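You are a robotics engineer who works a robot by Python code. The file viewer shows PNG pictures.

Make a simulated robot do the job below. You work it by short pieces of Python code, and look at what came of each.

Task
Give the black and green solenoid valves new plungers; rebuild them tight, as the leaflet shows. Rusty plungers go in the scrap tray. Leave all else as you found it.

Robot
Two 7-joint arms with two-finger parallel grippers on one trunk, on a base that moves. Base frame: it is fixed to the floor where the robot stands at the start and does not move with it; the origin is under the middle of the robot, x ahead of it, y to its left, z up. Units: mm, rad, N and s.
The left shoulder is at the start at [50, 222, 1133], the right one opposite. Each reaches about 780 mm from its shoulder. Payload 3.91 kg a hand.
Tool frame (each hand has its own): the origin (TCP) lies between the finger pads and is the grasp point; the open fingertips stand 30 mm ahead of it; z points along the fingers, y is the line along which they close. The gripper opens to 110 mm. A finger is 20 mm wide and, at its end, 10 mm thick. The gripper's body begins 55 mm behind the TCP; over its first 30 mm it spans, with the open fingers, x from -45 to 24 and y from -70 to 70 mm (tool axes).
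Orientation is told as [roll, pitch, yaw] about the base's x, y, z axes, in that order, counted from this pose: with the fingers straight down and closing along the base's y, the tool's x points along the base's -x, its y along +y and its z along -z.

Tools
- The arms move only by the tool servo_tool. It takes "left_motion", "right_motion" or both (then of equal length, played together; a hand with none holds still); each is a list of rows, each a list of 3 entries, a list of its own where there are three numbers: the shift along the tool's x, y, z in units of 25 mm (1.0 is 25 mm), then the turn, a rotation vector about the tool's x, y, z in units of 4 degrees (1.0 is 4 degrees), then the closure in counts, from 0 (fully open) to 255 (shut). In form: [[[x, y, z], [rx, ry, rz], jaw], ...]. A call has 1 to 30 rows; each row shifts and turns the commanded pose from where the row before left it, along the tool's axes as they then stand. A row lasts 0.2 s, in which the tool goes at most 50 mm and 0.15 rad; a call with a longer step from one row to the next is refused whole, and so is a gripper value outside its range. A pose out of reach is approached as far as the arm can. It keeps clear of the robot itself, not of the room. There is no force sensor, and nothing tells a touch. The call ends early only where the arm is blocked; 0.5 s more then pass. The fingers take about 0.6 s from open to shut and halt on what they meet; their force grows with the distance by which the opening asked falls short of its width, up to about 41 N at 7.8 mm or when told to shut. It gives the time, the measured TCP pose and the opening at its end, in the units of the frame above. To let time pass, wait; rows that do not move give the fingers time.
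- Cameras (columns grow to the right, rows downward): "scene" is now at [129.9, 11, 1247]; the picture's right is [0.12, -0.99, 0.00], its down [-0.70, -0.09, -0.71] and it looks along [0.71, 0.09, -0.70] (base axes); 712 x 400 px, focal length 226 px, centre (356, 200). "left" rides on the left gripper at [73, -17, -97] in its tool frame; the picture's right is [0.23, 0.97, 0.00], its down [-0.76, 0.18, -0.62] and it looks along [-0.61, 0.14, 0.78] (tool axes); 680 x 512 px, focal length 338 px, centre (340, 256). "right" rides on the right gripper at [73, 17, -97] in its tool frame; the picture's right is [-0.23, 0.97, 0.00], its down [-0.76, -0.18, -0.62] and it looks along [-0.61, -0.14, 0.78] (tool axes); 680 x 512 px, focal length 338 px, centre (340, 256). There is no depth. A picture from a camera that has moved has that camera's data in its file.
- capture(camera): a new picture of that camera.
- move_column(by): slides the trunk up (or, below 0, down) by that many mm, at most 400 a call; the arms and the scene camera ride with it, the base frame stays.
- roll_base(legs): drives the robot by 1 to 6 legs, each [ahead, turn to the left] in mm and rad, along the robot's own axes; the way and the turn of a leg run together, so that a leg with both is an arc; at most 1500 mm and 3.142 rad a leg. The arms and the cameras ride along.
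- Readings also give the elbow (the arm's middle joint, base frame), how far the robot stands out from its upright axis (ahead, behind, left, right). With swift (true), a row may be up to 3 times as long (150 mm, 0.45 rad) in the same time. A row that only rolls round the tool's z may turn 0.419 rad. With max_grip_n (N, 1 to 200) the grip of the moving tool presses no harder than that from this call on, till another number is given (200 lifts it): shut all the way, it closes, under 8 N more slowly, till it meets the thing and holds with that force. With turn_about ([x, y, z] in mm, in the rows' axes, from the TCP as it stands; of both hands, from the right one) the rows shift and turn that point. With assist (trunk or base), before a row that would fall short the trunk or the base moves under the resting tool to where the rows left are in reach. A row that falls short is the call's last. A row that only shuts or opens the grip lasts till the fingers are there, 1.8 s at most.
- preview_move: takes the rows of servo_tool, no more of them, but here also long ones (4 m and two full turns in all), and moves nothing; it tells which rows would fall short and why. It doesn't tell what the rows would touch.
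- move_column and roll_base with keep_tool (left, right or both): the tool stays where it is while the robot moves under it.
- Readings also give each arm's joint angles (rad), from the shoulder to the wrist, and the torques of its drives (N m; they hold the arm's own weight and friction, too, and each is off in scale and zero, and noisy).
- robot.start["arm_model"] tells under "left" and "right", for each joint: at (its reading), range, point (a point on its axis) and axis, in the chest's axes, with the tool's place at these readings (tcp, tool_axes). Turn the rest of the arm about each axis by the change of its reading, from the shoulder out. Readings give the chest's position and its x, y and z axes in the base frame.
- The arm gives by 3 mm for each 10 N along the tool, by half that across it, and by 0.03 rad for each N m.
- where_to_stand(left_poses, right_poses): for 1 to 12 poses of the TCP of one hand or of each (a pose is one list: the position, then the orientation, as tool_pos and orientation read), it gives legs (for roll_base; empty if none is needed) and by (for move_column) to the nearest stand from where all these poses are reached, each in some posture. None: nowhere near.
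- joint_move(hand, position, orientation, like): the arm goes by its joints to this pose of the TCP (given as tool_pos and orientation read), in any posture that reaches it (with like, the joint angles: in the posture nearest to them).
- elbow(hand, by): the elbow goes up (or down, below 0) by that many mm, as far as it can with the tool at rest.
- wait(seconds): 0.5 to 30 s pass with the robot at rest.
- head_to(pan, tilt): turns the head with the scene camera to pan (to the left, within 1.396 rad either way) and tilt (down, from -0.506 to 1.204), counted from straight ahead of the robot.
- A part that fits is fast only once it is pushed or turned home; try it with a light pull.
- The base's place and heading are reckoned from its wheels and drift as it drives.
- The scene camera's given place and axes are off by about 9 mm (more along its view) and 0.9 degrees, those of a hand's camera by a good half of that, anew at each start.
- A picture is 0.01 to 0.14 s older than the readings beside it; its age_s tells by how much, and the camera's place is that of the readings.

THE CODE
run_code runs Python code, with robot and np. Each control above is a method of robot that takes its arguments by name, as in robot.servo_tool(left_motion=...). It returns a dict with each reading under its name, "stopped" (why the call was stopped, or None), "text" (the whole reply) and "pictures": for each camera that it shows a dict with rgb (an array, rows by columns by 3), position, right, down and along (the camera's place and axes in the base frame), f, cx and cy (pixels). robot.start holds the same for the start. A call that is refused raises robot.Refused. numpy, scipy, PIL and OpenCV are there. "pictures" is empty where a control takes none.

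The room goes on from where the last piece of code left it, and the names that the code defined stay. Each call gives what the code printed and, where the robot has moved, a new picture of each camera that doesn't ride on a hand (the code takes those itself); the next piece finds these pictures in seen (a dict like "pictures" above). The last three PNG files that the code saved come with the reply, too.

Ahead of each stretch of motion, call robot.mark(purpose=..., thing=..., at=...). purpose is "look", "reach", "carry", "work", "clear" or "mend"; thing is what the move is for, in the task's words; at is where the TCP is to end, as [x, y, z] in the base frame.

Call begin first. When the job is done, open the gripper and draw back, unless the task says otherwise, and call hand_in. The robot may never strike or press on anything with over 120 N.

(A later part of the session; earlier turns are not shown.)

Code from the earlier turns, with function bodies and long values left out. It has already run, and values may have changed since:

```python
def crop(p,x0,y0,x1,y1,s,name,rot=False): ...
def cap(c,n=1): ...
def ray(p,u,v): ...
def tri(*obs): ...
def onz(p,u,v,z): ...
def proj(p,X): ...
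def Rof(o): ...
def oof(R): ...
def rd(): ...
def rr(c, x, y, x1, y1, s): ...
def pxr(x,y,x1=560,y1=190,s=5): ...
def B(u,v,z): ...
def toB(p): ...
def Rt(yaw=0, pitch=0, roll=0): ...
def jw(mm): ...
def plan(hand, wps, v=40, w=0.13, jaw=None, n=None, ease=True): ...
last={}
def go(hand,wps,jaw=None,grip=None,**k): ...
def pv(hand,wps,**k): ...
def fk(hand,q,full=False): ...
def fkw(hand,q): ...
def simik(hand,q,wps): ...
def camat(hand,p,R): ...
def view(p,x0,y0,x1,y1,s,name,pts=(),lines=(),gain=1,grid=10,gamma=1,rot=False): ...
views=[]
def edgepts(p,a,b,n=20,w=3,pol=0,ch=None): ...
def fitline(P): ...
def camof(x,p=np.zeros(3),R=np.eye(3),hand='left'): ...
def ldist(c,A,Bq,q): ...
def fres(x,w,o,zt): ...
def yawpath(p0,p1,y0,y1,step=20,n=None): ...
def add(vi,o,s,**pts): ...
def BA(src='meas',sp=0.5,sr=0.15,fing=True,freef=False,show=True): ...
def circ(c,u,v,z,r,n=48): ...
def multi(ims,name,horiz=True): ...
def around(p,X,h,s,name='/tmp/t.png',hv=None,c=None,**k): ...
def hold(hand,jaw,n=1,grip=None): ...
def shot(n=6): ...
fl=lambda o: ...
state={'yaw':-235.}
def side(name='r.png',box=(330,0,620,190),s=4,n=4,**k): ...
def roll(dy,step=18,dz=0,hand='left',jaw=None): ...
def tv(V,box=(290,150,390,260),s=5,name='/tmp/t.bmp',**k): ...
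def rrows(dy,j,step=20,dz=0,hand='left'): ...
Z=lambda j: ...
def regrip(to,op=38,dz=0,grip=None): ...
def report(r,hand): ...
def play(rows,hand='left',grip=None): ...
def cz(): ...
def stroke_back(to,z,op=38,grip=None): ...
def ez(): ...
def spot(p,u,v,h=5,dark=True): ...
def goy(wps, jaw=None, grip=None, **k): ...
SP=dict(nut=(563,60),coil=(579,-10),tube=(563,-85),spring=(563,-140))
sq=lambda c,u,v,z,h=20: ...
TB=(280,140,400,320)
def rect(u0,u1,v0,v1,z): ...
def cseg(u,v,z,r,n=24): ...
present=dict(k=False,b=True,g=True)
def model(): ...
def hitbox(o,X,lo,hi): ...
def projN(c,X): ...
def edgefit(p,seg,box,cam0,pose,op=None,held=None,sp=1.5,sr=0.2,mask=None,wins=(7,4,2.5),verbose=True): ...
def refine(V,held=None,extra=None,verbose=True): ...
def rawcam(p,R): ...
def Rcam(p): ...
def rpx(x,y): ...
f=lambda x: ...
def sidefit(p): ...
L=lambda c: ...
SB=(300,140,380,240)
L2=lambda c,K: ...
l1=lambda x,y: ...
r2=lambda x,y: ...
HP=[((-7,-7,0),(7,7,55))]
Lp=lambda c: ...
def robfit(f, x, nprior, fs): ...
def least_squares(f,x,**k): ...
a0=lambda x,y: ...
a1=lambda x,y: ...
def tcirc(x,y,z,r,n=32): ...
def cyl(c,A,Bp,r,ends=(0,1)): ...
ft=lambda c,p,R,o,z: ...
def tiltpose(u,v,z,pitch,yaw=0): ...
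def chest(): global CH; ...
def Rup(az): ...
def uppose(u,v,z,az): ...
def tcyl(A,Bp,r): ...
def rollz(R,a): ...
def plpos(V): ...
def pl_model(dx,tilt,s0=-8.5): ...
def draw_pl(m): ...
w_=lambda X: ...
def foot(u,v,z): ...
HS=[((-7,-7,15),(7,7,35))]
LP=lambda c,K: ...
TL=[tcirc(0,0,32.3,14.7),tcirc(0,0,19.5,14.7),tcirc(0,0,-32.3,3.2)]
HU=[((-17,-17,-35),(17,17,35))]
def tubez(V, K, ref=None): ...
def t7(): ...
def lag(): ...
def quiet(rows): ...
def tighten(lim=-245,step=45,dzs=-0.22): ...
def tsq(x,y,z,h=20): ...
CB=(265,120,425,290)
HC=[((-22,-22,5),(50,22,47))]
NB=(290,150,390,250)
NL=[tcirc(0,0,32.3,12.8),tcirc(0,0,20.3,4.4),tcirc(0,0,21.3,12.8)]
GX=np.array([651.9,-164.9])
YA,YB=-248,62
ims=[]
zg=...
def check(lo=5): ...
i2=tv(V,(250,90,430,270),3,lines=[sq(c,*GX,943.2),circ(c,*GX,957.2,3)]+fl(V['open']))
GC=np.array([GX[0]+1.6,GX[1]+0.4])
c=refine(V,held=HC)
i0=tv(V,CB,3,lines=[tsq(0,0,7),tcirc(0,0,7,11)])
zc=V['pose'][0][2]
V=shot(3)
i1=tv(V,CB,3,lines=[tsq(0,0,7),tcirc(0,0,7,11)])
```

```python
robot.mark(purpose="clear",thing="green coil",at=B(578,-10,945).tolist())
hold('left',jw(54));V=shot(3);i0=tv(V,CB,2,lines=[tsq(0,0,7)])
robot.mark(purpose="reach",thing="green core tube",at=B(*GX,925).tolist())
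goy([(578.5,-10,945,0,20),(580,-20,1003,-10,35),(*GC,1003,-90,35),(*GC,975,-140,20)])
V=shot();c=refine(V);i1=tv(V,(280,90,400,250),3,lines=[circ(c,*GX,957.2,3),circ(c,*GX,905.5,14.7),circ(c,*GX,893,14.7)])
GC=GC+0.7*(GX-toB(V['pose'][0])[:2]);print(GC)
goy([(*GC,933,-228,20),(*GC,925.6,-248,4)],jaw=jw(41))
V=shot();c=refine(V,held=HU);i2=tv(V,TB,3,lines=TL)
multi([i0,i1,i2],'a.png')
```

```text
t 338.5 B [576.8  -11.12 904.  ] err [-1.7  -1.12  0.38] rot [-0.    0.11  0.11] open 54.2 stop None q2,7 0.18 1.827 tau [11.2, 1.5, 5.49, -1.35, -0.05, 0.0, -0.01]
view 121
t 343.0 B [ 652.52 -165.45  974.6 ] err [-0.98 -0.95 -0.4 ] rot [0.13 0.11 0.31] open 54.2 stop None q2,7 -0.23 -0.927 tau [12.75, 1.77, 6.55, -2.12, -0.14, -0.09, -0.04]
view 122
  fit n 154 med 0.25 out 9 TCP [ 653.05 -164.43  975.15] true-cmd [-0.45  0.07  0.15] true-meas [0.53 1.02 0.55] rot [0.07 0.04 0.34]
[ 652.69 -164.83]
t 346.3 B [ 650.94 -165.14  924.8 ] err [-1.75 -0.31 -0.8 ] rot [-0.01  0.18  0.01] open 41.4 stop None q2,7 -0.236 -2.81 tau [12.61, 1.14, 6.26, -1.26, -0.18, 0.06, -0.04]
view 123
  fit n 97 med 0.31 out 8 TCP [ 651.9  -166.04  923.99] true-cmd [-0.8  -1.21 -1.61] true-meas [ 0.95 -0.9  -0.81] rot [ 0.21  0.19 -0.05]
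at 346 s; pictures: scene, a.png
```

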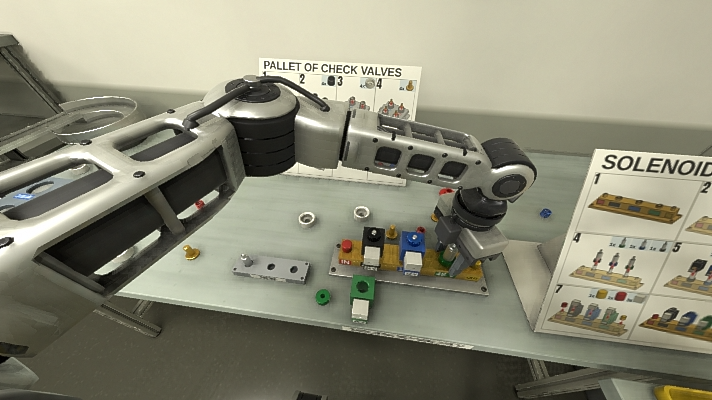

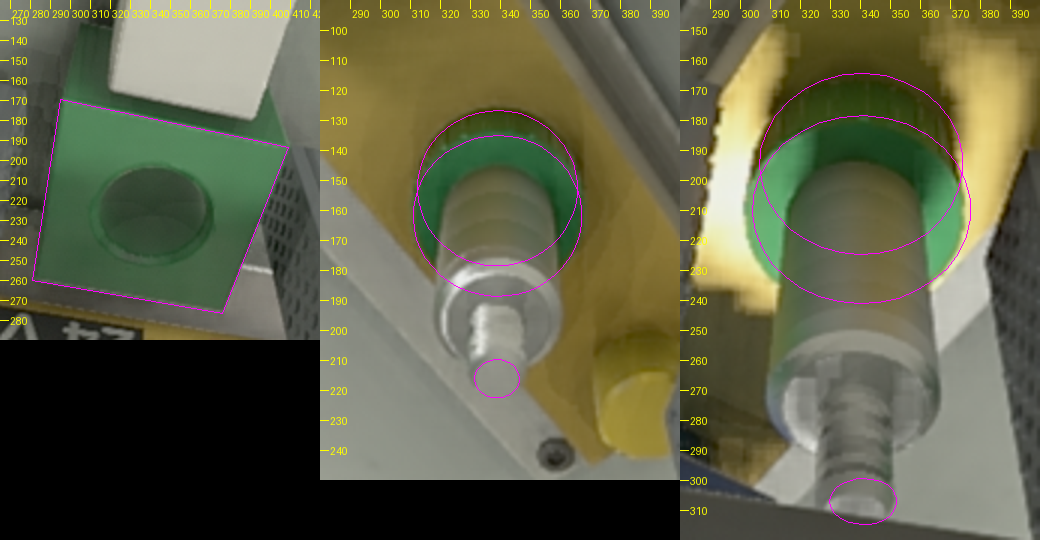

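```python
GC=GC+[0.2,0.8]
robot.mark(purpose="work",thing="green core tube",at=B(*GX,925).tolist())
goy([(*GC,925.8,-248,4)],jaw=255,grip=200,n=1);hold('left',255);check(20)
V=shot();c=refine(V,held=HU);Vgt=V;print(tubez(V,GX));ims=[tv(V,TB,2,lines=TL)];zg=925.8
for k in range(4):
    robot.mark(purpose="work",thing="green core tube",at=B(*GX,zg+1).tolist())
    if k: stroke_back(YA,zg,op=41)
    r=quiet(rrows(310 if k<3 else 248,255,dz=1.8 if k<3 else 4.5));zg+=1.2;check(20)
    V=shot(3);ims.append(tv(V,TB,2,lines=TL))
c=refine(V,held=HU);multi(ims,'a.png')
```

```text
t 346.8 B [ 652.12 -165.4   925.5 ] err [-0.77 -1.37 -0.3 ] rot [0.03 0.07 0.19] open 28.9 stop None q2,7 -0.236 -2.808 tau [12.54, 1.04, 6.46, -1.45, -0.02, 0.09, -0.02]
t 347.1 B [ 652.12 -165.4   925.5 ] err [-0.77 -1.37 -0.3 ] rot [0.03 0.07 0.19] open 28.9 stop None q2,7 -0.236 -2.808 tau [12.71, 1.21, 6.54, -1.58, -0.09, 0.06, 0.0]
view 124
  fit n 98 med 0.3 out 10 TCP [ 652.65 -165.68  923.79] true-cmd [-0.25 -1.65 -2.01] true-meas [ 0.52 -0.28 -1.71] rot [0.25 0.11 0.03]
(np.float64(194.45), 905.26)
yaw 62 tau7 -0.02 lag 0.40 ez -1.6 open 28.9 None
view 125
yaw -248 t 355.7 B [ 651.69 -164.03  926.8 ] err [-1.2  0.  -0.2] rot [0.23 0.03 0.01] open 28.5 stop None q2,7 -0.234 -2.81 tau [12.8, 1.06, 6.59, -1.96, -0.15, 0.11, 0.03]
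yaw 62 tau7 0.08 lag 0.28 ez -0.5 open 28.5 None
view 126
yaw -248 t 364.3 B [ 652.29 -165.62  927.8 ] err [-0.6  -1.59 -0.4 ] rot [0.21 0.09 0.07] open 29.2 stop None q2,7 -0.234 -2.808 tau [12.33, 1.07, 6.5, -1.35, -0.13, 0.02, 0.05]
yaw 62 tau7 0.00 lag 0.22 ez -1.0 open 29.2 None
view 127
yaw -248 t 372.9 B [ 651.99 -164.07  929.1 ] err [-0.9  -0.04 -0.3 ] rot [0.12 0.17 0.13] open 29.1 stop None q2,7 -0.234 -2.808 tau [13.39, 0.78, 6.15, -1.61, -0.12, -0.02, 0.02]
yaw 0 tau7 0.06 lag 0.23 ez -0.8 open 29.1 None
view 128
  fit n 240 med 0.22 out 27 TCP [ 651.75 -164.02  932.31] true-cmd [-1.14  0.02 -1.59] true-meas [-0.92  0.24 -0.79] rot [0.04 0.24 0.11]
at 376 s; pictures: scene, a.png
```

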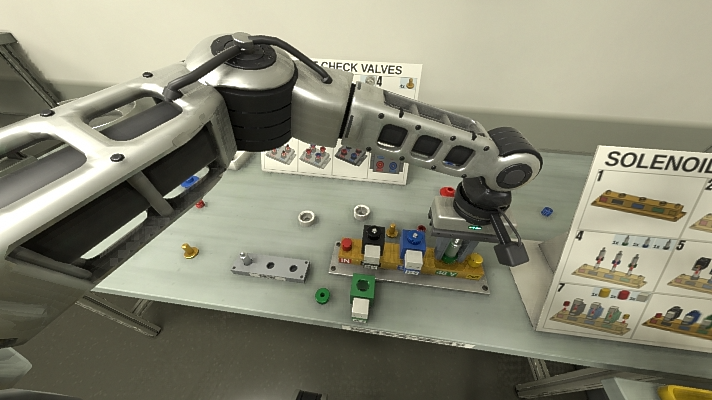

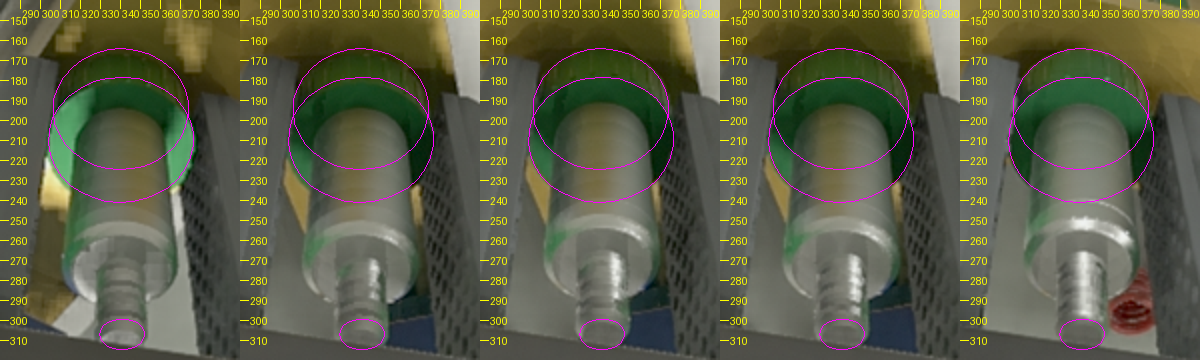

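```python
robot.mark(purpose="carry",thing="green core tube",at=B(*SP['tube'],891.5).tolist())
goy([(GC[0],GC[1]-0.5,941,0,5)]);assert ez()>-3
goy([(GC[0],GC[1]-0.5,992,0,9)]);check(20)
V=shot();c=refine(V,held=HU);i0=tv(V,(280,90,400,320),2)
Sd=cap('right',6);cs=sidefit(Sd)
def sview(cs,Sd,K,z=920,h=25,hv=40,s=6,lines=()):
    u,v=np.round(proj(cs,B(*K,z))).astype(int);return view(Sd,u-h,max(v-hv,0),u+h,v+hv,s,'/tmp/t.bmp',rot=True,lines=lines)
i1=sview(cs,Sd,GX,lines=[circ(cs,*GX,935,6),circ(cs,*GX,923,6.3)])
multi([i0,i1],'a.png')
```

```text
t 377.1 B [ 653.35 -165.25  939.1 ] err [ 0.46 -0.72 -1.9 ] rot [-0.06 -0.    0.23] open 29.1 stop None q2,7 -0.25 1.506 tau [13.65, 2.46, 6.67, -2.13, -0.05, -0.08, -0.04]
t 378.8 B [ 652.1 -165.6  991. ] err [-0.8  -1.06 -1.  ] rot [-0.06 -0.    0.23] open 29.1 stop None q2,7 -0.232 1.501 tau [12.97, 2.86, 6.4, -2.89, -0.02, -0.06, -0.04]
view 129
  fit n 333 med 0.29 out 27 TCP [ 651.34 -165.27  990.34] true-cmd [-1.55 -0.74 -1.66] true-meas [-0.76  0.32 -0.66] rot [0.06 0.11 0.19]
  fit n 281 med 0.28 out 39 TCP [ 425.12 -396.   1191.54]
at 379 s; pictures: scene, a.png
```

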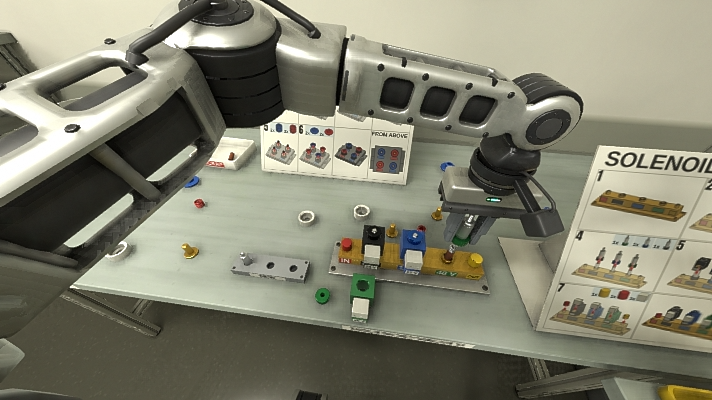

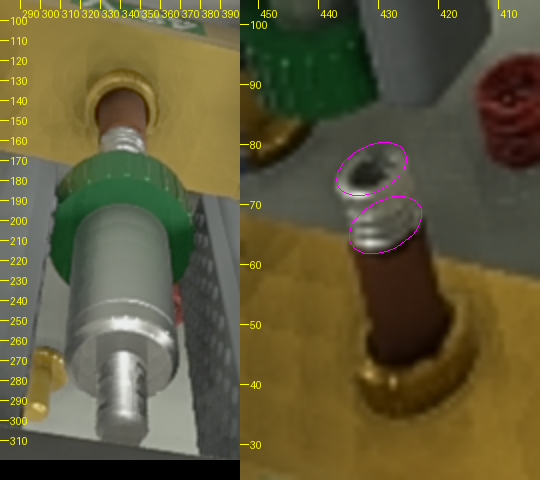

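```python
goy([(572,-110,992,0,35),(558.5,-88,972,0,30),(558.5,-88,903,0,30),(558.5,-88,891.6,0,4)]);check(20)
robot.mark(purpose="clear",thing="green core tube",at=B(*SP['tube'],965).tolist())
hold('left',jw(42));V=shot(3);i0=tv(V,TB,2,lines=TL)
robot.mark(purpose="reach",thing="spring of the green valve",at=B(*GX,955.5).tolist())
GC=np.array([GX[0]+1.6,GX[1]+0.6])
goy([(558.5,-88,965,0,25),(585,-130,990,0,35),(*GC,985,0,35)])
goy([(*GC,956.6,0,10)],jaw=jw(24))
V=shot();c=refine(V);LS=lambda c,K:[circ(c,*K,897,10),circ(c,*K,923,6.3),circ(c,*K,935,6)]
i1=tv(V,SB,5,lines=LS(c,GX));Sd=cap('right',6);cs=sidefit(Sd)
multi([i0,i1,sview(cs,Sd,GX,lines=[circ(cs,*GX,923,6.3)])],'a.png')
```

```text
t 381.3 B [556.98 -89.13 892.  ] err [-1.52 -1.13  0.4 ] rot [-0.06 -0.    0.23] open 29.1 stop None q2,7 -0.073 1.913 tau [10.81, 1.63, 6.13, -1.7, -0.16, 0.08, -0.07]
t 381.8 B [557.08 -89.14 891.9 ] err [-1.42 -1.14  0.3 ] rot [-0.06 -0.    0.23] open 41.6 stop None q2,7 -0.073 1.913 tau [11.2, 2.07, 5.97, -1.4, -0.07, 0.02, 0.01]
view 130
t 383.9 B [ 650.53 -165.19  983.2 ] err [-2.97 -0.89 -1.8 ] rot [-0.    0.11  0.11] open 41.6 stop None q2,7 -0.234 1.499 tau [13.27, 3.12, 6.29, -2.24, -0.21, 0.08, 0.01]
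t 385.0 B [ 652.73 -164.57  954.8 ] err [-0.77 -0.27 -1.8 ] rot [-0.    0.11  0.23] open 24.0 stop None q2,7 -0.243 1.501 tau [13.19, 2.04, 6.4, -2.15, 0.0, 0.01, -0.06]
view 131
  fit n 281 med 0.22 out 19 TCP [ 652.33 -163.88  955.11] true-cmd [-1.17  0.42 -1.49] true-meas [-0.4   0.68  0.31] rot [0.09 0.28 0.14]
  fit n 280 med 0.29 out 36 TCP [ 425.02 -395.69 1191.44]
at 385 s; pictures: scene, a.png
```

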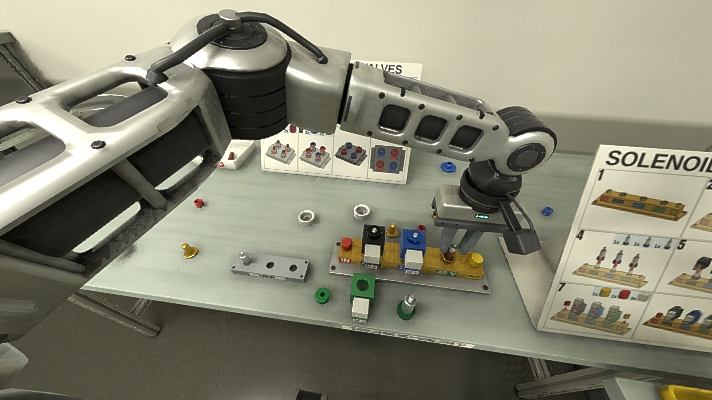

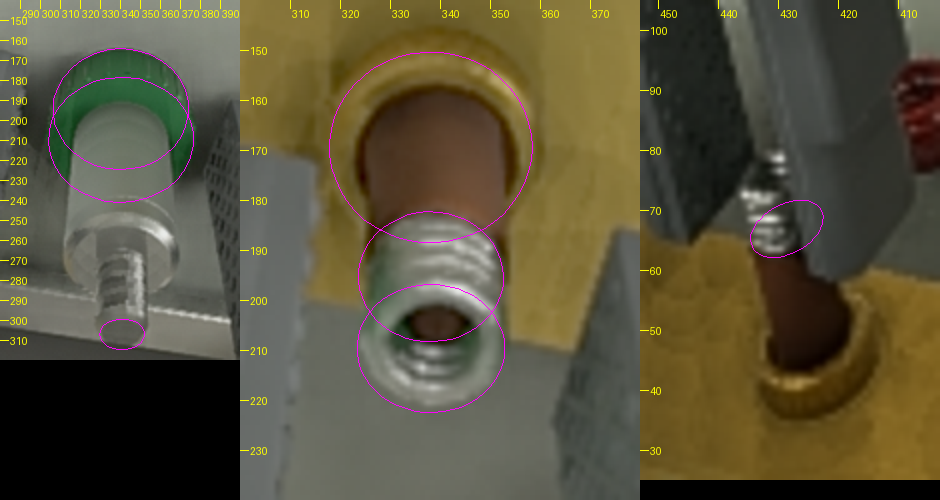

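```python
GX=np.array([651.9,-164.7]);GC=GC+[-0.3,-0.7]
goy([(*GC,956.6,0)],jaw=255,grip=20,n=1);hold('left',255);check(8)
robot.mark(purpose="carry",thing="spring of the green valve",at=B(*SP['spring'],891.5).tolist())
goy([(*GC,980,0,8)]);check(8);V=shot(3);i0=tv(V,SB,4,lines=[tcirc(0,0,32.2,6),tcirc(0,0,20.2,6)])
goy([(575,-150,980,0,35),(559,-145,955,0,30),(559,-145,902,0,30),(559,-145,891.4,0,4)]);check(8)
V=shot(3);i1=tv(V,SB,4,lines=[tcirc(0,0,32.2,6),tcirc(0,0,20.2,6)])
robot.mark(purpose="clear",thing="spring of the green valve",at=B(*SP['spring'],960).tolist())
hold('left',jw(24));V=shot(3);i2=tv(V,SB,4,lines=[tcirc(0,0,32.2,6),tcirc(0,0,20.2,6)])
robot.mark(purpose="reach",thing="rusty plunger of the green valve",at=B(*GX,938).tolist())
goy([(559,-145,945,0,25),(580,-150,980,0,35),(*GC,978,0,35),(*GC,939.5,0,14)])
V=shot();c=refine(V);i3=tv(V,(300,140,380,250),4,lines=L2(c,GX))
multi([i0,i1,i2,i3],'a.png')
```

```text
t 386.2 B [ 651.87 -164.25  956.8 ] err [-1.33  0.75  0.2 ] rot [-0.    0.11  0.23] open 11.5 stop None q2,7 -0.244 1.499 tau [12.41, 1.69, 6.38, -2.56, -0.03, -0.06, -0.06]
t 386.5 B [ 651.96 -164.27  956.8 ] err [-1.24  0.73  0.2 ] rot [-0.    0.11  0.23] open 11.5 stop None q2,7 -0.244 1.499 tau [12.52, 1.86, 6.16, -2.52, -0.08, -0.02, -0.03]
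t 387.7 B [ 653.4  -164.05  979.9 ] err [ 0.2   0.95 -0.1 ] rot [-0.    0.11  0.23] open 11.5 stop None q2,7 -0.237 1.496 tau [12.9, 3.14, 6.45, -2.32, 0.02, -0.07, -0.02]
view 132
t 389.6 B [ 557.48 -146.36  892.4 ] err [-1.52 -1.36  1.  ] rot [-0.    0.11  0.23] open 11.5 stop None q2,7 -0.248 1.864 tau [9.07, 1.23, 4.69, -1.82, -0.22, 0.28, 0.04]
view 133
t 390.4 B [ 558.16 -146.55  891.1 ] err [-0.84 -1.55 -0.3 ] rot [-0.    0.11  0.23] open 23.6 stop None q2,7 -0.25 1.866 tau [11.38, 2.31, 6.3, -1.27, -0.13, 0.02, 0.04]
view 134
t 392.8 B [ 653.24 -164.53  938.6 ] err [ 0.04  0.47 -0.9 ] rot [-0.    0.11  0.23] open 23.6 stop None q2,7 -0.257 1.503 tau [12.77, 1.55, 6.28, -2.18, -0.11, 0.04, -0.02]
view 135
  fit n 255 med 0.21 out 15 TCP [ 652.37 -165.75  937.32] true-cmd [-0.83 -0.75 -2.18] true-meas [-0.87 -1.22 -1.28] rot [0.09 0.26 0.08]
at 393 s; pictures: scene, a.png
```

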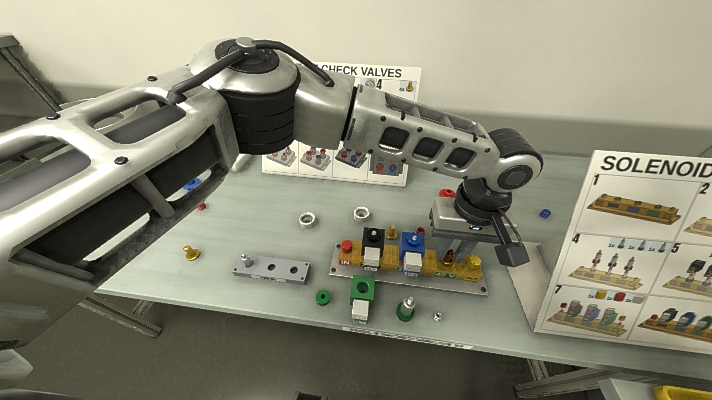

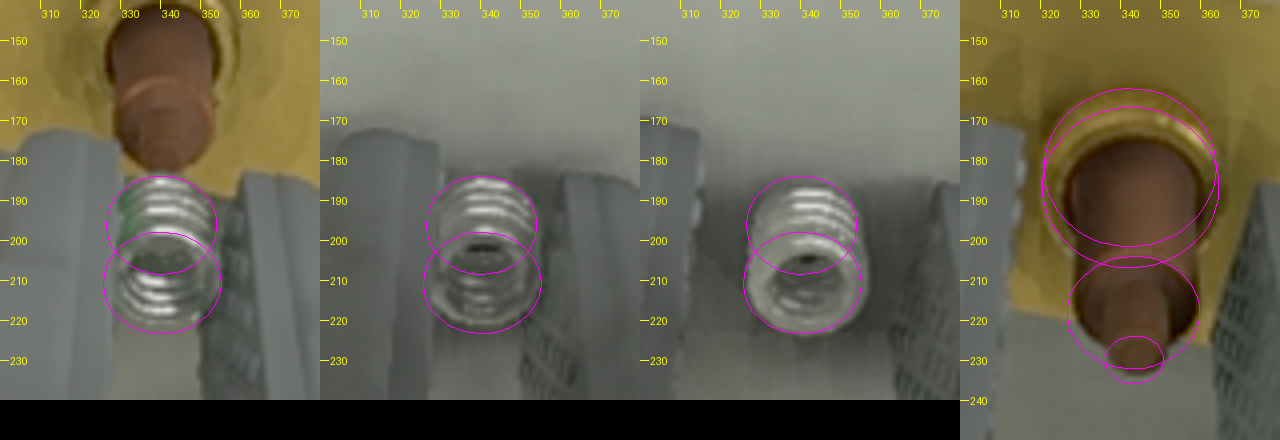

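```python
GC=GC+[-0.3,1.1]
goy([(*GC,939.8,0)],jaw=255,grip=35,n=1);hold('left',255);check(8)
robot.mark(purpose="carry",thing="rusty plunger of the green valve",at=B(925,474,911).tolist())
goy([(*GC,957,0,5),(*GC,1000,0,20)]);check(8)
V=shot();c=refine(V,held=HP);i0=tv(V,(300,110,380,250),4,lines=[circ(c,*GX,897,10),circ(c,*GX,897,7)])
w=[(B(680,-120,1025),Rt(0,3)),(B(740,150,1025),Rt(8,12)),(B(830,385,1000),Rt(18,30)),(B(902,466,955),Rt(23,40))]
r=pv('left',w+[(B(925,474,911),Rt(23,40))],v=45)
if 'every row' in r['text']:
    go('left',w,v=45);V=shot();c=V['cam']
    multi([i0,view(V,150,0,560,280,2,'/tmp/t.bmp',pts=[proj(c,B(956,487,862))],grid=50)],'a.png')
```

```text
t 393.6 B [ 653.03 -165.41  938.9 ] err [ 0.13 -1.51 -0.9 ] rot [-0.    0.11  0.23] open 11.3 stop None q2,7 -0.251 1.504 tau [12.5, 1.37, 6.17, -2.41, -0.09, 0.02, -0.05]
t 393.9 B [ 653.03 -165.41  938.8 ] err [ 0.13 -1.51 -1.  ] rot [-0.    0.11  0.23] open 11.3 stop None q2,7 -0.251 1.504 tau [12.69, 1.32, 6.24, -2.08, -0.02, -0.03, 0.0]
t 395.8 B [ 651.11 -163.86  999.6 ] err [-1.79  0.04 -0.4 ] rot [0.   0.   0.23] open 11.3 stop None q2,7 -0.23 1.494 tau [13.18, 3.09, 6.47, -2.69, -0.01, -0.06, -0.09]
view 136
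  fit n 378 med 0.3 out 28 TCP [ 651.33 -164.25  998.38] true-cmd [-1.57 -0.35 -1.62] true-meas [ 0.21 -0.4  -1.22] rot [0.09 0.09 0.14]
18 every row is in reach
t 399.7 B [899.2  466.43 954.  ] err [-2.8   0.43 -1.  ] rot [0.26 0.06 0.14] open 11.3 stop None q2,7 0.984 0.873 tau [14.0, 0.3, 6.55, -2.11, -0.43, 0.35, 0.07]
view 137
at 400 s; pictures: scene, a.png
```

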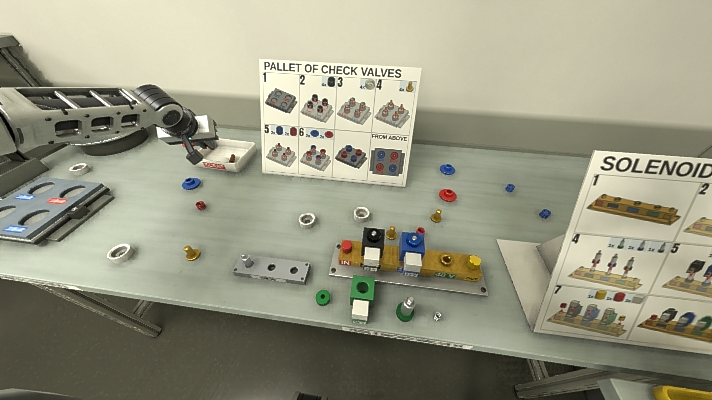

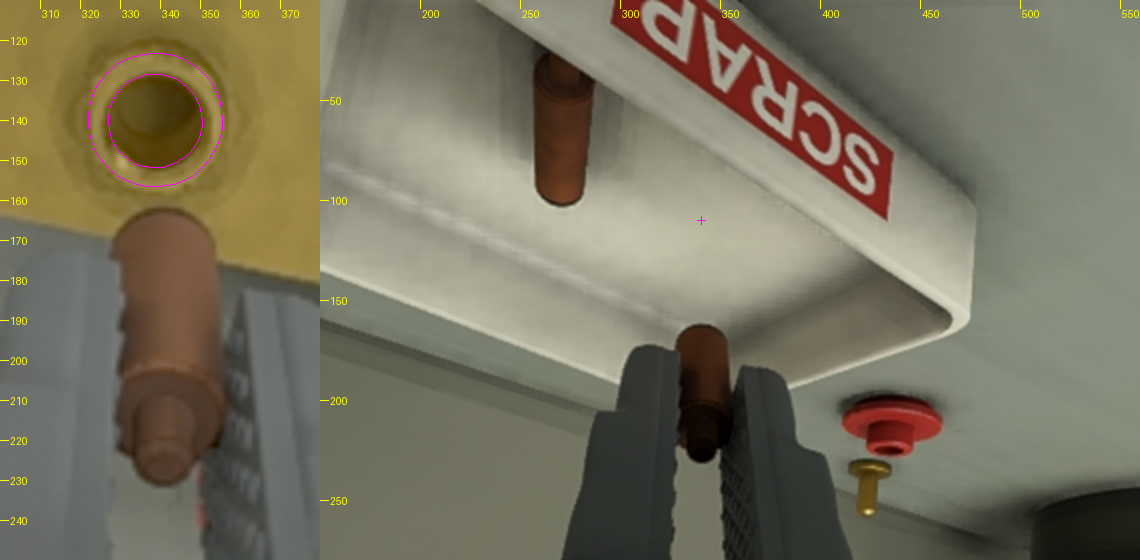

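```python
go('left',[(B(931,475,911.5),Rt(23,40))],v=18)
robot.mark(purpose="clear",thing="rusty plunger of the green valve",at=B(897,462,965).tolist())
hold('left',jw(30));i0=tv(shot(3),(200,60,480,260),2)
robot.mark(purpose="reach",thing="new plunger",at=B(601.6,217.5,916).tolist())
go('left',[(B(897,462,965),Rt(23,38),25),(B(700,290,990),Rt(8,10)),(B(603,218,970),Rt(0,0)),(B(603,218,950),Rt(0,0),20)],v=45,jaw=jw(26));state['yaw']=0
V=shot();c=V['cam'];P2=(601.6,217.5)
i1=tv(V,(305,130,375,210),6,lines=[circ(c,*P2,873.5,7.3),circ(c,*P2,900,6.3),circ(c,*P2,908.3,2)])
multi([i0,i1],'a.png')
```

```text
t 400.9 B [927.95 474.43 910.2 ] err [-3.05 -0.57 -1.3 ] rot [0.11 0.18 0.07] open 11.3 stop None q2,7 0.831 0.738 tau [15.89, 1.72, 5.08, -2.75, -0.45, 0.53, 0.02]
t 401.4 B [927.95 474.43 910.4 ] err [-3.05 -0.57 -1.1 ] rot [ 0.04  0.02 -0.04] open 30.7 stop None q2,7 0.831 0.737 tau [14.54, 1.09, 5.14, -2.67, -0.39, 0.44, 0.04]
view 138
t 404.7 B [600.97 218.17 948.7 ] err [-2.03  0.17 -1.3 ] rot [ 0.11  0.17 -0.11] open 25.6 stop None q2,7 1.121 1.159 tau [8.51, -0.53, 5.28, -1.43, -0.03, 0.03, -0.07]
view 139
at 405 s; pictures: scene, a.png
```

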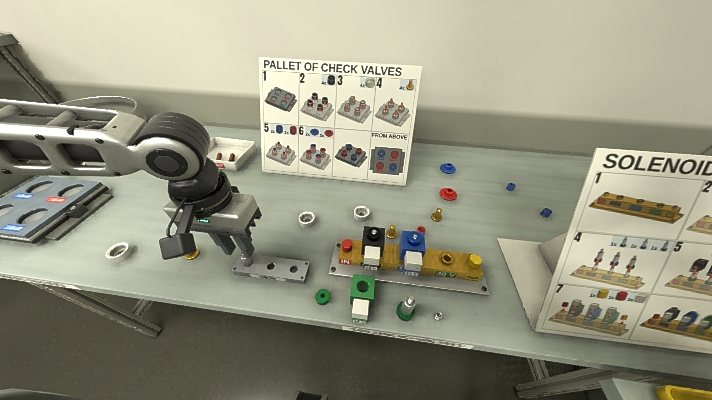

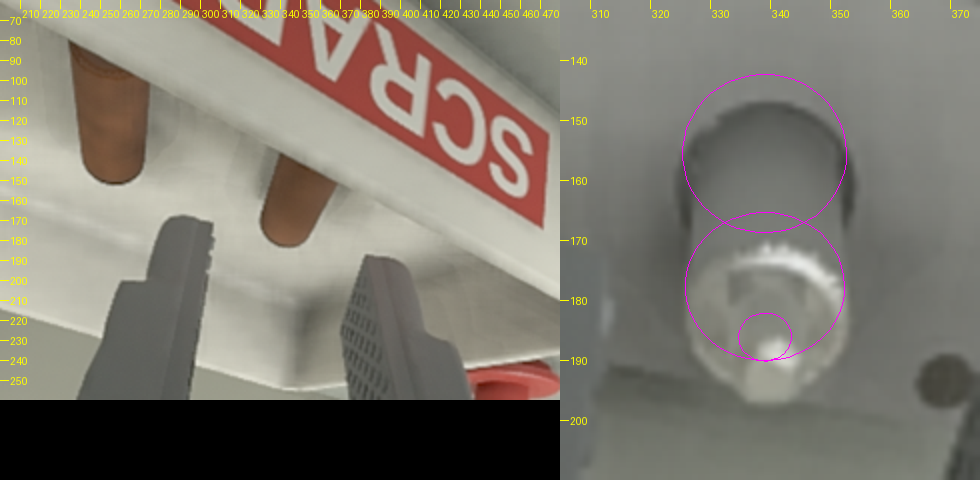

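```python
PC=(605.2,217.6)
goy([(*PC,916.5,0,12)])
PL=[tcirc(0,0,15.5,6.3),tcirc(0,0,7,2),tcirc(0,0,42,7.3)]
V=shot();i0=tv(V,(305,155,375,245),5,lines=PL)
multi([i0,tv(views[52],(305,155,375,245),5,lines=PL)],'a.png')
```

```text
t 405.9 B [602.83 217.02 916.6 ] err [-2.37 -0.58  0.1 ] rot [ 0.17  0.29 -0.06] open 25.6 stop None q2,7 1.093 1.178 tau [8.84, -0.43, 5.56, -0.81, -0.08, 0.01, 0.03]
view 140
at 406 s; pictures: scene, a.png
```

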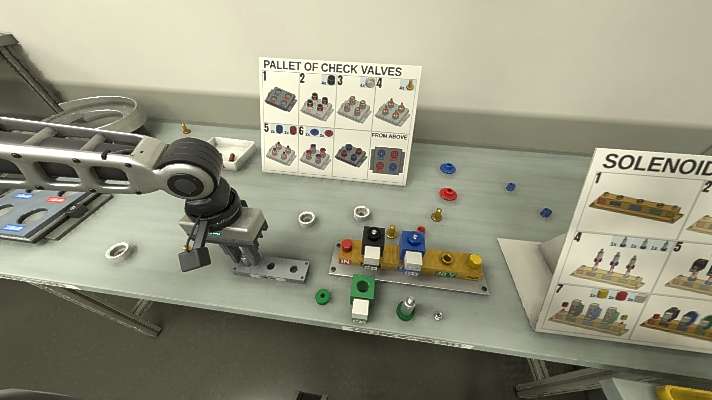

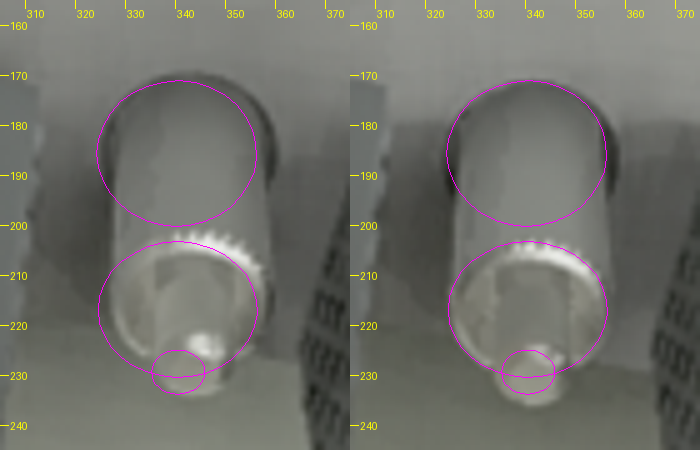

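```python
PC=(604.9,218.6)
goy([(*PC,916.3,0)],n=1);hold('left',255,grip=200);check(8)
V=shot();i0=tv(V,(305,150,375,245),5,lines=PL[:2])
robot.mark(purpose="carry",thing="new plunger",at=B(*GX,938).tolist())
goy([(*PC,938,0,5)]);check(8)
V=shot();i1=tv(V,(305,150,375,245),5,lines=PL[:2]+[tcirc(0,0,51,6.3)])
multi([i0,i1],'a.png')
```

```text
t 406.4 B [602.79 217.43 915.5 ] err [-2.11 -1.17 -0.8 ] rot [ 0.17  0.17 -0.06] open 25.6 stop None q2,7 1.098 1.175 tau [9.56, 0.01, 5.25, -0.63, -0.1, -0.01, -0.08]
t 407.0 B [602.77 217.33 915.6 ] err [-2.13 -1.27 -0.7 ] rot [ 0.17  0.17 -0.06] open 11.3 stop None q2,7 1.098 1.175 tau [8.56, -0.17, 5.43, -0.81, -0.09, -0.06, -0.03]
view 141
t 408.5 B [604.02 218.38 937.6 ] err [-0.88 -0.22 -0.4 ] rot [ 0.17  0.17 -0.06] open 11.3 stop None q2,7 1.114 1.162 tau [8.94, -1.47, 5.56, -0.9, 0.0, -0.07, 0.03]
view 142
at 409 s; pictures: scene, a.png
```

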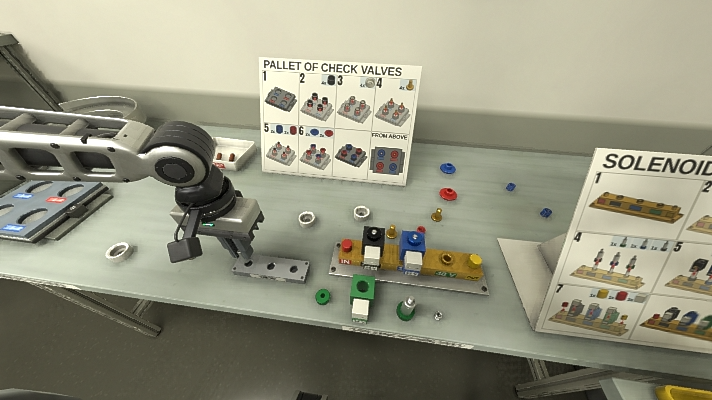

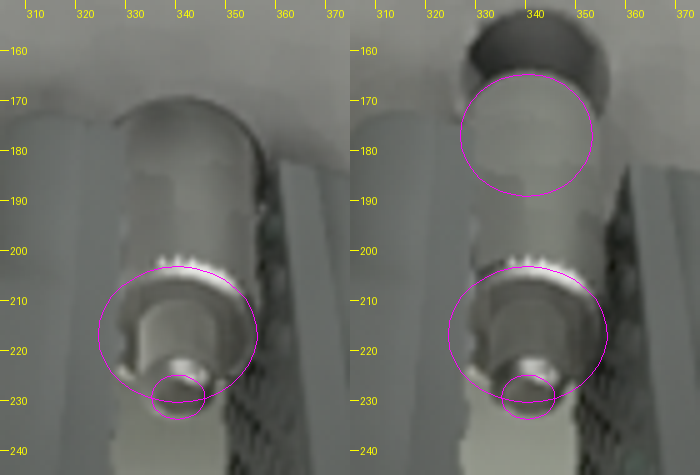

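```python
GC=np.array([GX[0]+1.8,GX[1]+0.4])
goy([(608,205,985,0,25),(625,90,1020,0,35),(650,-140,1020,0,35),(*GC,1005,0,20),(*GC,955,0,16)]);check(8)
V=shot();c=refine(V,held=HP);Sd=cap('right',6);cs=sidefit(Sd)
w_=lambda X:toB(V['pose'][0]+V['pose'][1]@np.array(X,float));ft_=w_([0.45,0,51]);print(ft_)
multi([tv(V,(305,135,375,245),6,lines=[circ(c,*GX,897,10),circ(c,*GX,897,7),tcirc(0.45,0,50,6.3),tcirc(0.45,0,16,6.3)]),sview(cs,Sd,GX,910,20,30,9,lines=[circ(cs,*GX,897,10),circ(cs,*ft_,6.3)])],'a.png')
```

```text
t 412.5 B [ 652.63 -165.36  954.5 ] err [-1.07 -1.06 -0.5 ] rot [ 0.17  0.29 -0.06] open 11.3 stop None q2,7 -0.26 1.489 tau [13.4, 2.93, 6.72, -2.38, -0.07, -0.04, -0.02]
view 143
  fit n 289 med 0.21 out 18 TCP [ 652.05 -165.01  953.61] true-cmd [-1.65 -0.71 -1.39] true-meas [-0.58  0.35 -0.89] rot [0.25 0.36 0.03]
  fit n 284 med 0.3 out 36 TCP [ 425.12 -396.   1191.67] [ 651.29 -164.8   902.61]
at 412 s; pictures: scene, a.png
```

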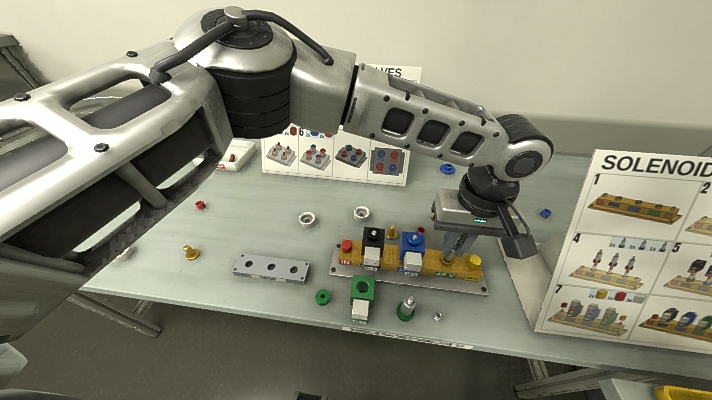

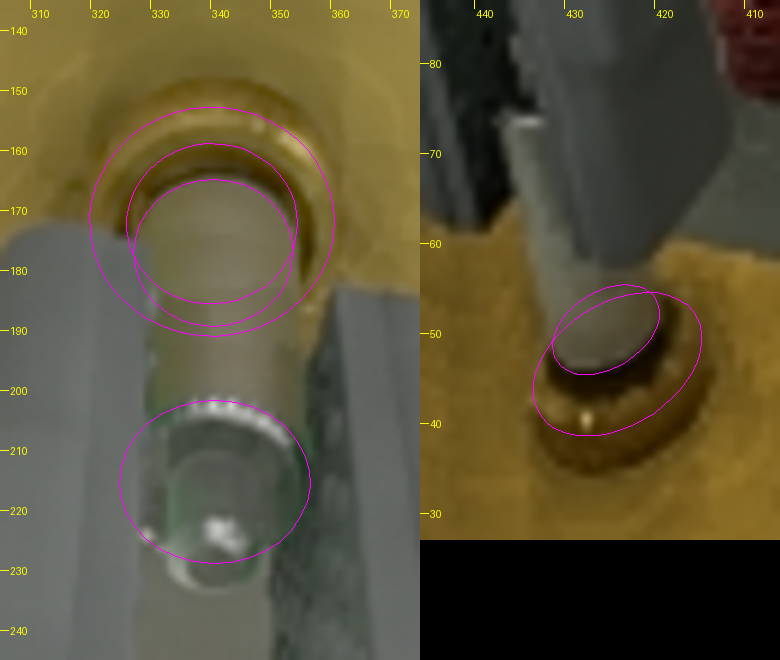

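```python
GC=GC+[0.5,0.1]
goy([(*GC,939.0,0,4)])
V=shot();c=refine(V,held=HP);i0=tv(V,(305,150,375,245),5,lines=[circ(c,*GX,897,10),tcirc(0.45,0,16,6.3)])
if V['pose'][0][2]<940:
    robot.mark(purpose="clear",thing="new plunger",at=B(*GC,978).tolist())
    hold('left',jw(24));V=shot();c=refine(V);i1=tv(V,(305,150,375,245),5,lines=[circ(c,*GX,897,10),circ(c,*GX,921.5,6.3),circ(c,*GX,930.5,2)])
    Sd=cap('right',6);cs=sidefit(Sd)
    multi([i0,i1,sview(cs,Sd,GX,915,20,30,8,lines=[circ(cs,*GX,921.5,6.3)])],'a.png')
else: i0.save('a.png')
```

```text
t 414.0 B [ 651.97 -165.78  938.6 ] err [-2.23 -1.58 -0.4 ] rot [ 0.17  0.17 -0.06] open 11.3 stop None q2,7 -0.267 1.492 tau [12.69, 1.86, 6.14, -2.64, -0.13, 0.03, 0.01]
view 144
  fit n 264 med 0.25 out 18 TCP [ 652.12 -164.89  937.54] true-cmd [-2.08 -0.69 -1.46] true-meas [ 0.15  0.9  -1.06] rot [0.25 0.32 0.02]
t 414.6 B [ 651.97 -165.78  938.5 ] err [-2.23 -1.58 -0.5 ] rot [ 0.17  0.17 -0.06] open 24.2 stop None q2,7 -0.267 1.492 tau [12.76, 1.95, 6.08, -2.57, -0.08, 0.01, 0.0]
view 145
  fit n 254 med 0.22 out 17 TCP [ 652.2  -164.93  937.4 ] true-cmd [-2.   -0.73 -1.6 ] true-meas [ 0.23  0.85 -1.1 ] rot [0.24 0.32 0.01]
  fit n 276 med 0.35 out 47 TCP [ 424.9  -396.28 1191.75]
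at 415 s; pictures: scene, a.png
```

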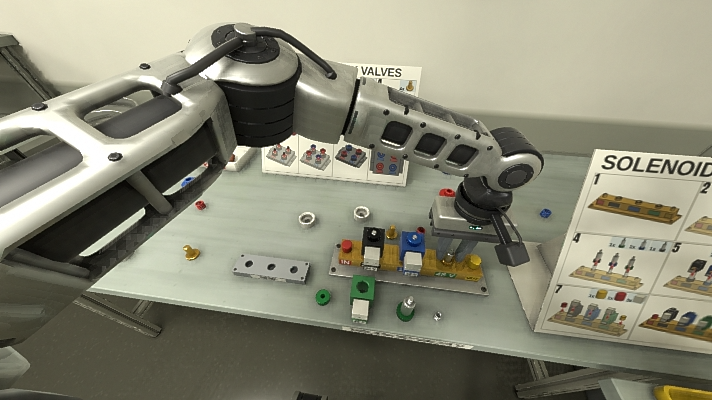

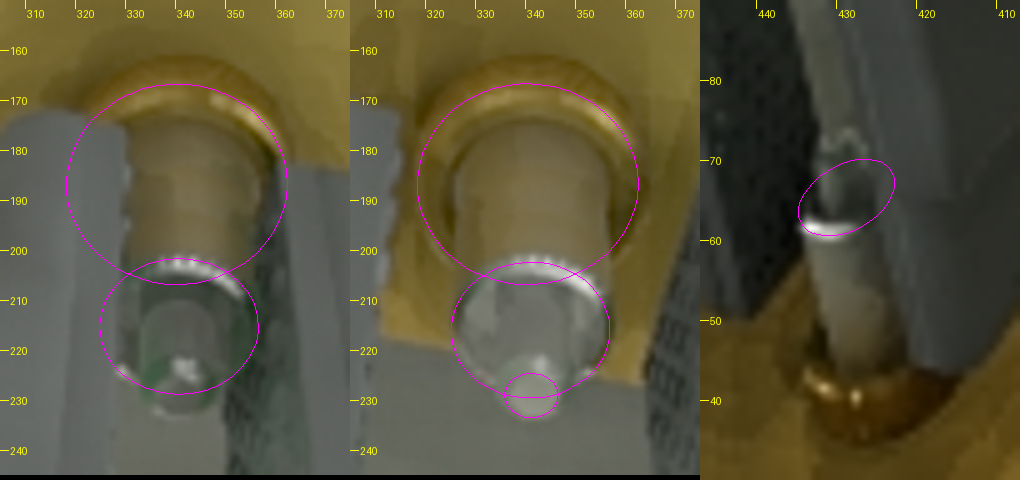

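```python
robot.mark(purpose="reach",thing="spring of the green valve",at=B(*SP['spring'],892).tolist())
goy([(*GC,975,0,18),(575,-150,978,0,35),(559.5,-144.7,950,0,30),(559.5,-144.7,915,0,25)])
V=shot();c=V['cam'];tp=toB(V['pose'][0])
SPL=lambda dx,dy:[circ(c,tp[0]+dx,tp[1]+dy,859.5+0.7,6),circ(c,tp[0]+dx,tp[1]+dy,871.5+0.7,6)]
tv(V,(315,150,365,205),9,'a.png',lines=SPL(0,0))
```

```text
t 416.6 B [ 558.81 -143.81  914.  ] err [-0.69  0.89 -1.  ] rot [ 0.17  0.17 -0.06] open 24.2 stop None q2,7 -0.25 1.847 tau [10.82, 2.78, 6.4, -1.7, -0.1, 0.05, 0.0]
view 146
at 417 s; pictures: scene, a.png
```

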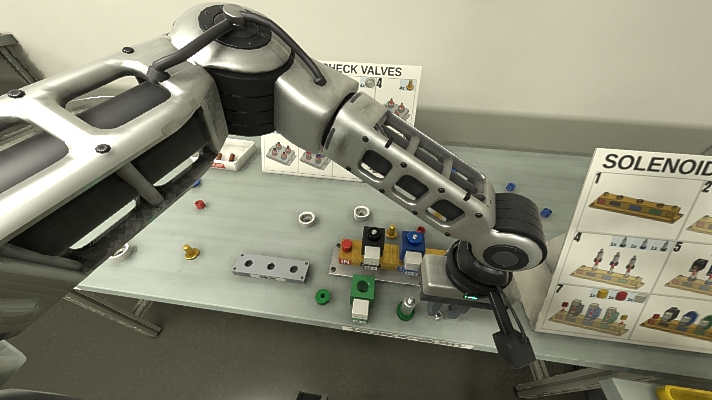

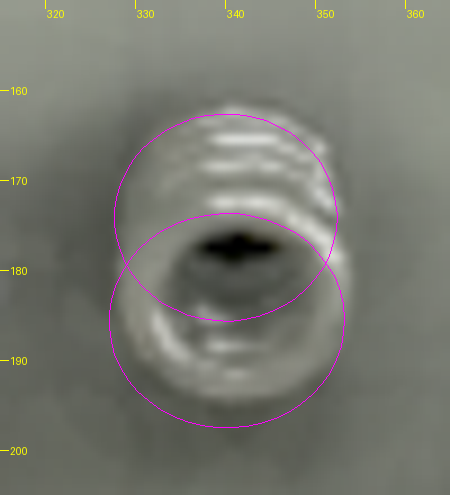

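```python
goy([(558.7,-144.4,900,0,8),(558.7,-144.4,892.8,0,4)])
hold('left',255,grip=30);check(8)
SL=[tcirc(0,0,32.2,6),tcirc(0,0,20.2,6)]
V=shot();i0=tv(V,(310,165,370,235),6,lines=SL)
robot.mark(purpose="carry",thing="spring of the green valve",at=B(*GX,955).tolist())
goy([(558.7,-144.4,950,0,25),(580,-150,985,0,35),(*GC,983,0,30),(*GC,968.5,0,8)]);check(8)
V=shot();c=refine(V,held=HS);Sd=cap('right',6);cs=sidefit(Sd);ft_=w_([0,0,32.2]);print(ft_)
LP=lambda c,K:[circ(c,*K,921.5,6.3),circ(c,*K,930.5,2),circ(c,*K,897,10)]
multi([i0,tv(V,(305,135,375,235),6,gamma=0.8,lines=LP(c,GX)+SL),sview(cs,Sd,GX,928,16,24,11,lines=LP(cs,GX)[:2]+[circ(cs,*ft_,6)])],'a.png')
```

```text
t 418.0 B [ 557.07 -145.6   890.7 ] err [-1.63 -1.2  -2.1 ] rot [ 0.17  0.17 -0.06] open 24.2 stop None q2,7 -0.271 1.855 tau [10.5, 1.87, 6.2, -1.82, -0.16, 0.02, 0.0]
t 418.9 B [ 557.07 -145.6   890.6 ] err [-1.63 -1.2  -2.2 ] rot [ 0.11  0.17 -0.06] open 11.2 stop None q2,7 -0.271 1.855 tau [10.68, 2.2, 6.33, -2.15, -0.07, -0.01, 0.02]
view 147
t 421.0 B [ 653.52 -165.48  966.9 ] err [-0.68 -1.28 -1.6 ] rot [ 0.11  0.29 -0.06] open 11.2 stop None q2,7 -0.251 1.487 tau [12.72, 2.38, 6.14, -2.41, -0.17, 0.09, 0.0]
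view 148
  fit n 312 med 0.21 out 25 TCP [ 653.19 -165.    966.53] true-cmd [-1.01 -0.8  -1.97] true-meas [-0.33  0.47 -0.37] rot [0.2  0.34 0.05]
  fit n 283 med 0.28 out 36 TCP [ 425.14 -395.94 1191.59] [ 653.   -164.89  934.33]
at 421 s; pictures: scene, a.png
```

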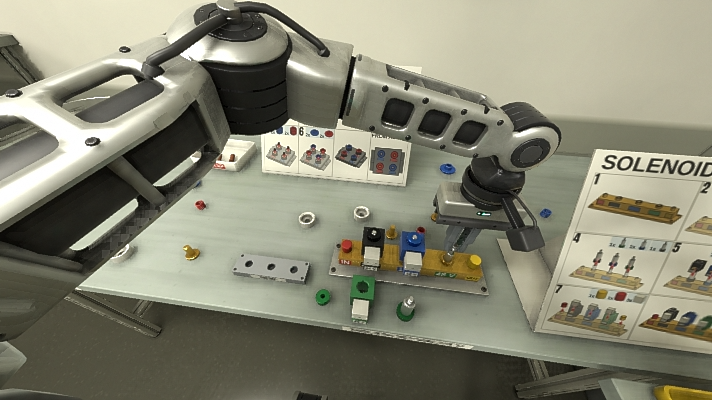

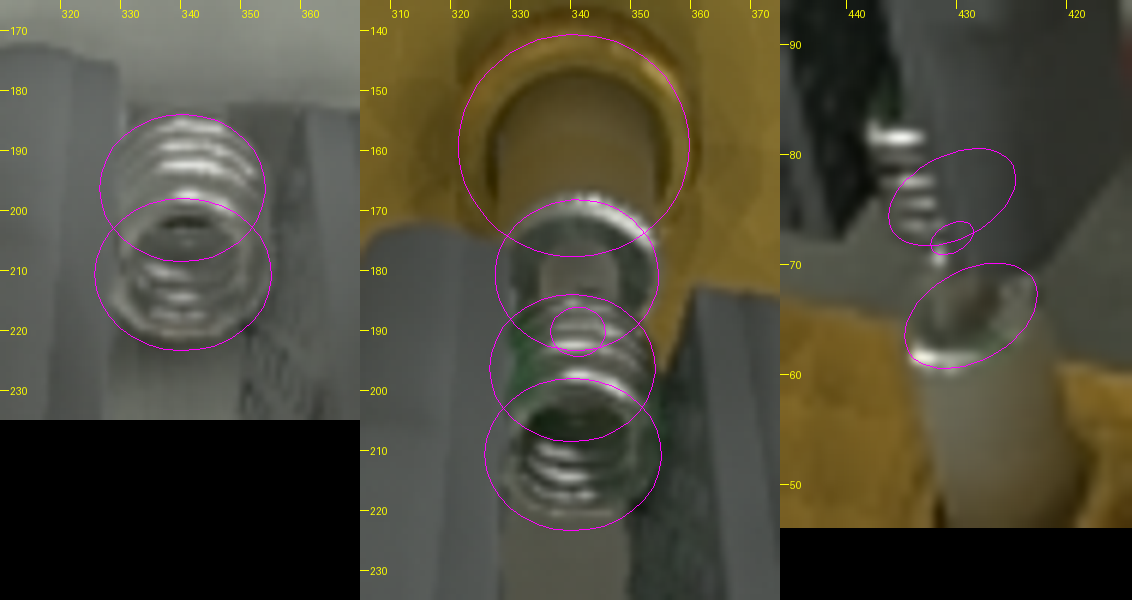

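```python
GC=GC+[-0.9,0.2]
goy([(*GC,966,0,2),(*GC,955.6,0,4)])
V=shot();c=refine(V,held=HS);i0=tv(V,(305,145,375,235),5,gamma=0.8,lines=SL)
if V['pose'][0][2]<956:
    robot.mark(purpose="clear",thing="spring of the green valve",at=B(*GC,985).tolist())
    hold('left',jw(26));V=shot();c=refine(V);Sd=cap('right',6);cs=sidefit(Sd)
    multi([i0,tv(V,(305,145,375,235),5,gamma=0.8,lines=[circ(c,*GX,935,6)]),sview(cs,Sd,GX,928,16,24,9,lines=[circ(cs,*GX,935,6),circ(cs,*GX,922,6.3)])],'a.png')
else: i0.save('a.png')
```

```text
t 422.4 B [ 650.8  -164.72  956.  ] err [-2.5  -0.72  0.4 ] rot [ 0.11  0.17 -0.06] open 11.2 stop None q2,7 -0.26 1.492 tau [12.22, 2.11, 5.65, -2.29, -0.01, 0.14, 0.0]
view 149
  fit n 294 med 0.21 out 19 TCP [ 651.64 -165.06  954.96] true-cmd [-1.66 -1.06 -0.64] true-meas [ 0.84 -0.33 -1.04] rot [0.2  0.3  0.08]
t 423.0 B [ 652.64 -165.26  953.5 ] err [-0.66 -1.26 -2.1 ] rot [ 0.11  0.29 -0.06] open 26.5 stop None q2,7 -0.26 1.492 tau [12.26, 2.43, 6.14, -2.46, -0.14, 0.02, 0.0]
view 150
  fit n 272 med 0.2 out 18 TCP [ 651.68 -165.11  953.74] true-cmd [-1.62 -1.11 -1.86] true-meas [-0.97  0.15  0.24] rot [0.19 0.37 0.05]
  fit n 279 med 0.29 out 38 TCP [ 425.1  -395.92 1191.6 ]
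at 423 s; pictures: scene, a.png
```

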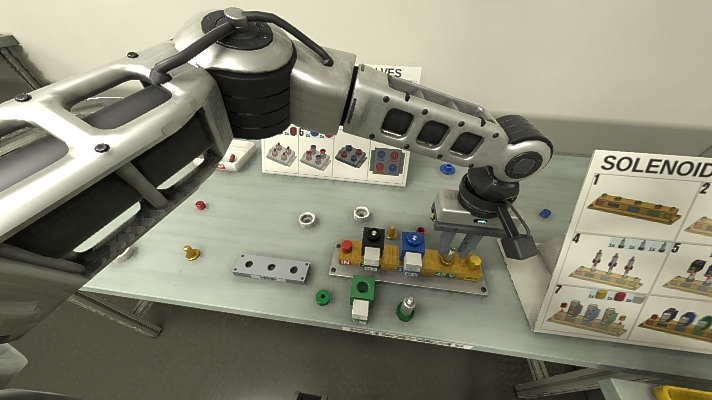

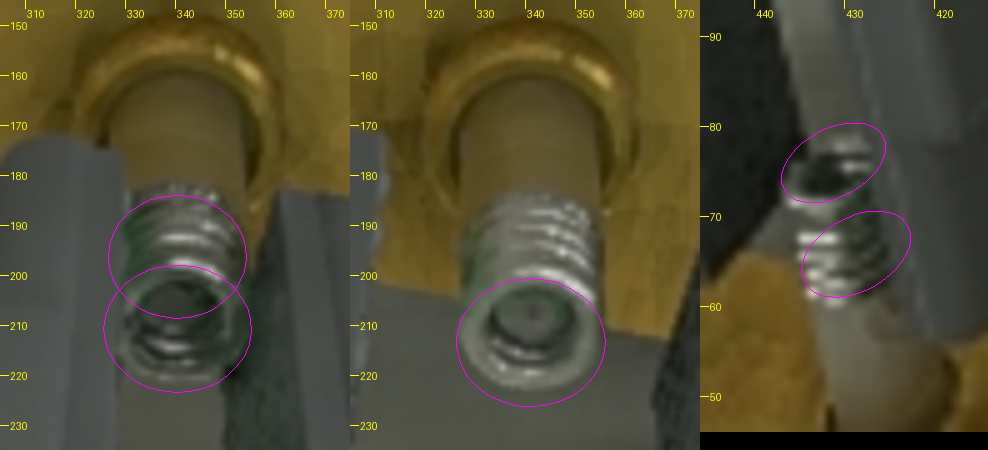

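```python
robot.mark(purpose="reach",thing="green core tube",at=B(*SP['tube'],892).tolist())
goy([(*GC,985,0,15),(580,-110,990,0,35),(558.7,-88,965,0,30)],jaw=jw(43))
goy([(558.7,-88,925,0,20)])
V=shot();c=V['cam'];tp=toB(V['pose'][0])
tv(V,(295,115,385,265),4,'a.png',gamma=0.8,lines=[circ(c,*tp[:2],860.4,14.7),circ(c,*tp[:2],873.2,14.7),circ(c,*tp[:2],925,3.2)])
```

```text
t 425.0 B [557.44 -88.68 965.5 ] err [-1.26 -0.68  0.5 ] rot [ 0.11  0.17 -0.06] open 43.4 stop None q2,7 -0.037 1.866 tau [10.7, 2.25, 5.92, -2.61, -0.06, 0.02, -0.05]
t 426.0 B [556.74 -87.89 925.1 ] err [-1.96  0.11  0.1 ] rot [ 0.17  0.29 -0.06] open 43.4 stop None q2,7 -0.072 1.885 tau [10.93, 2.01, 5.88, -2.0, -0.17, 0.07, 0.05]
view 151
at 426 s; pictures: scene, a.png
```

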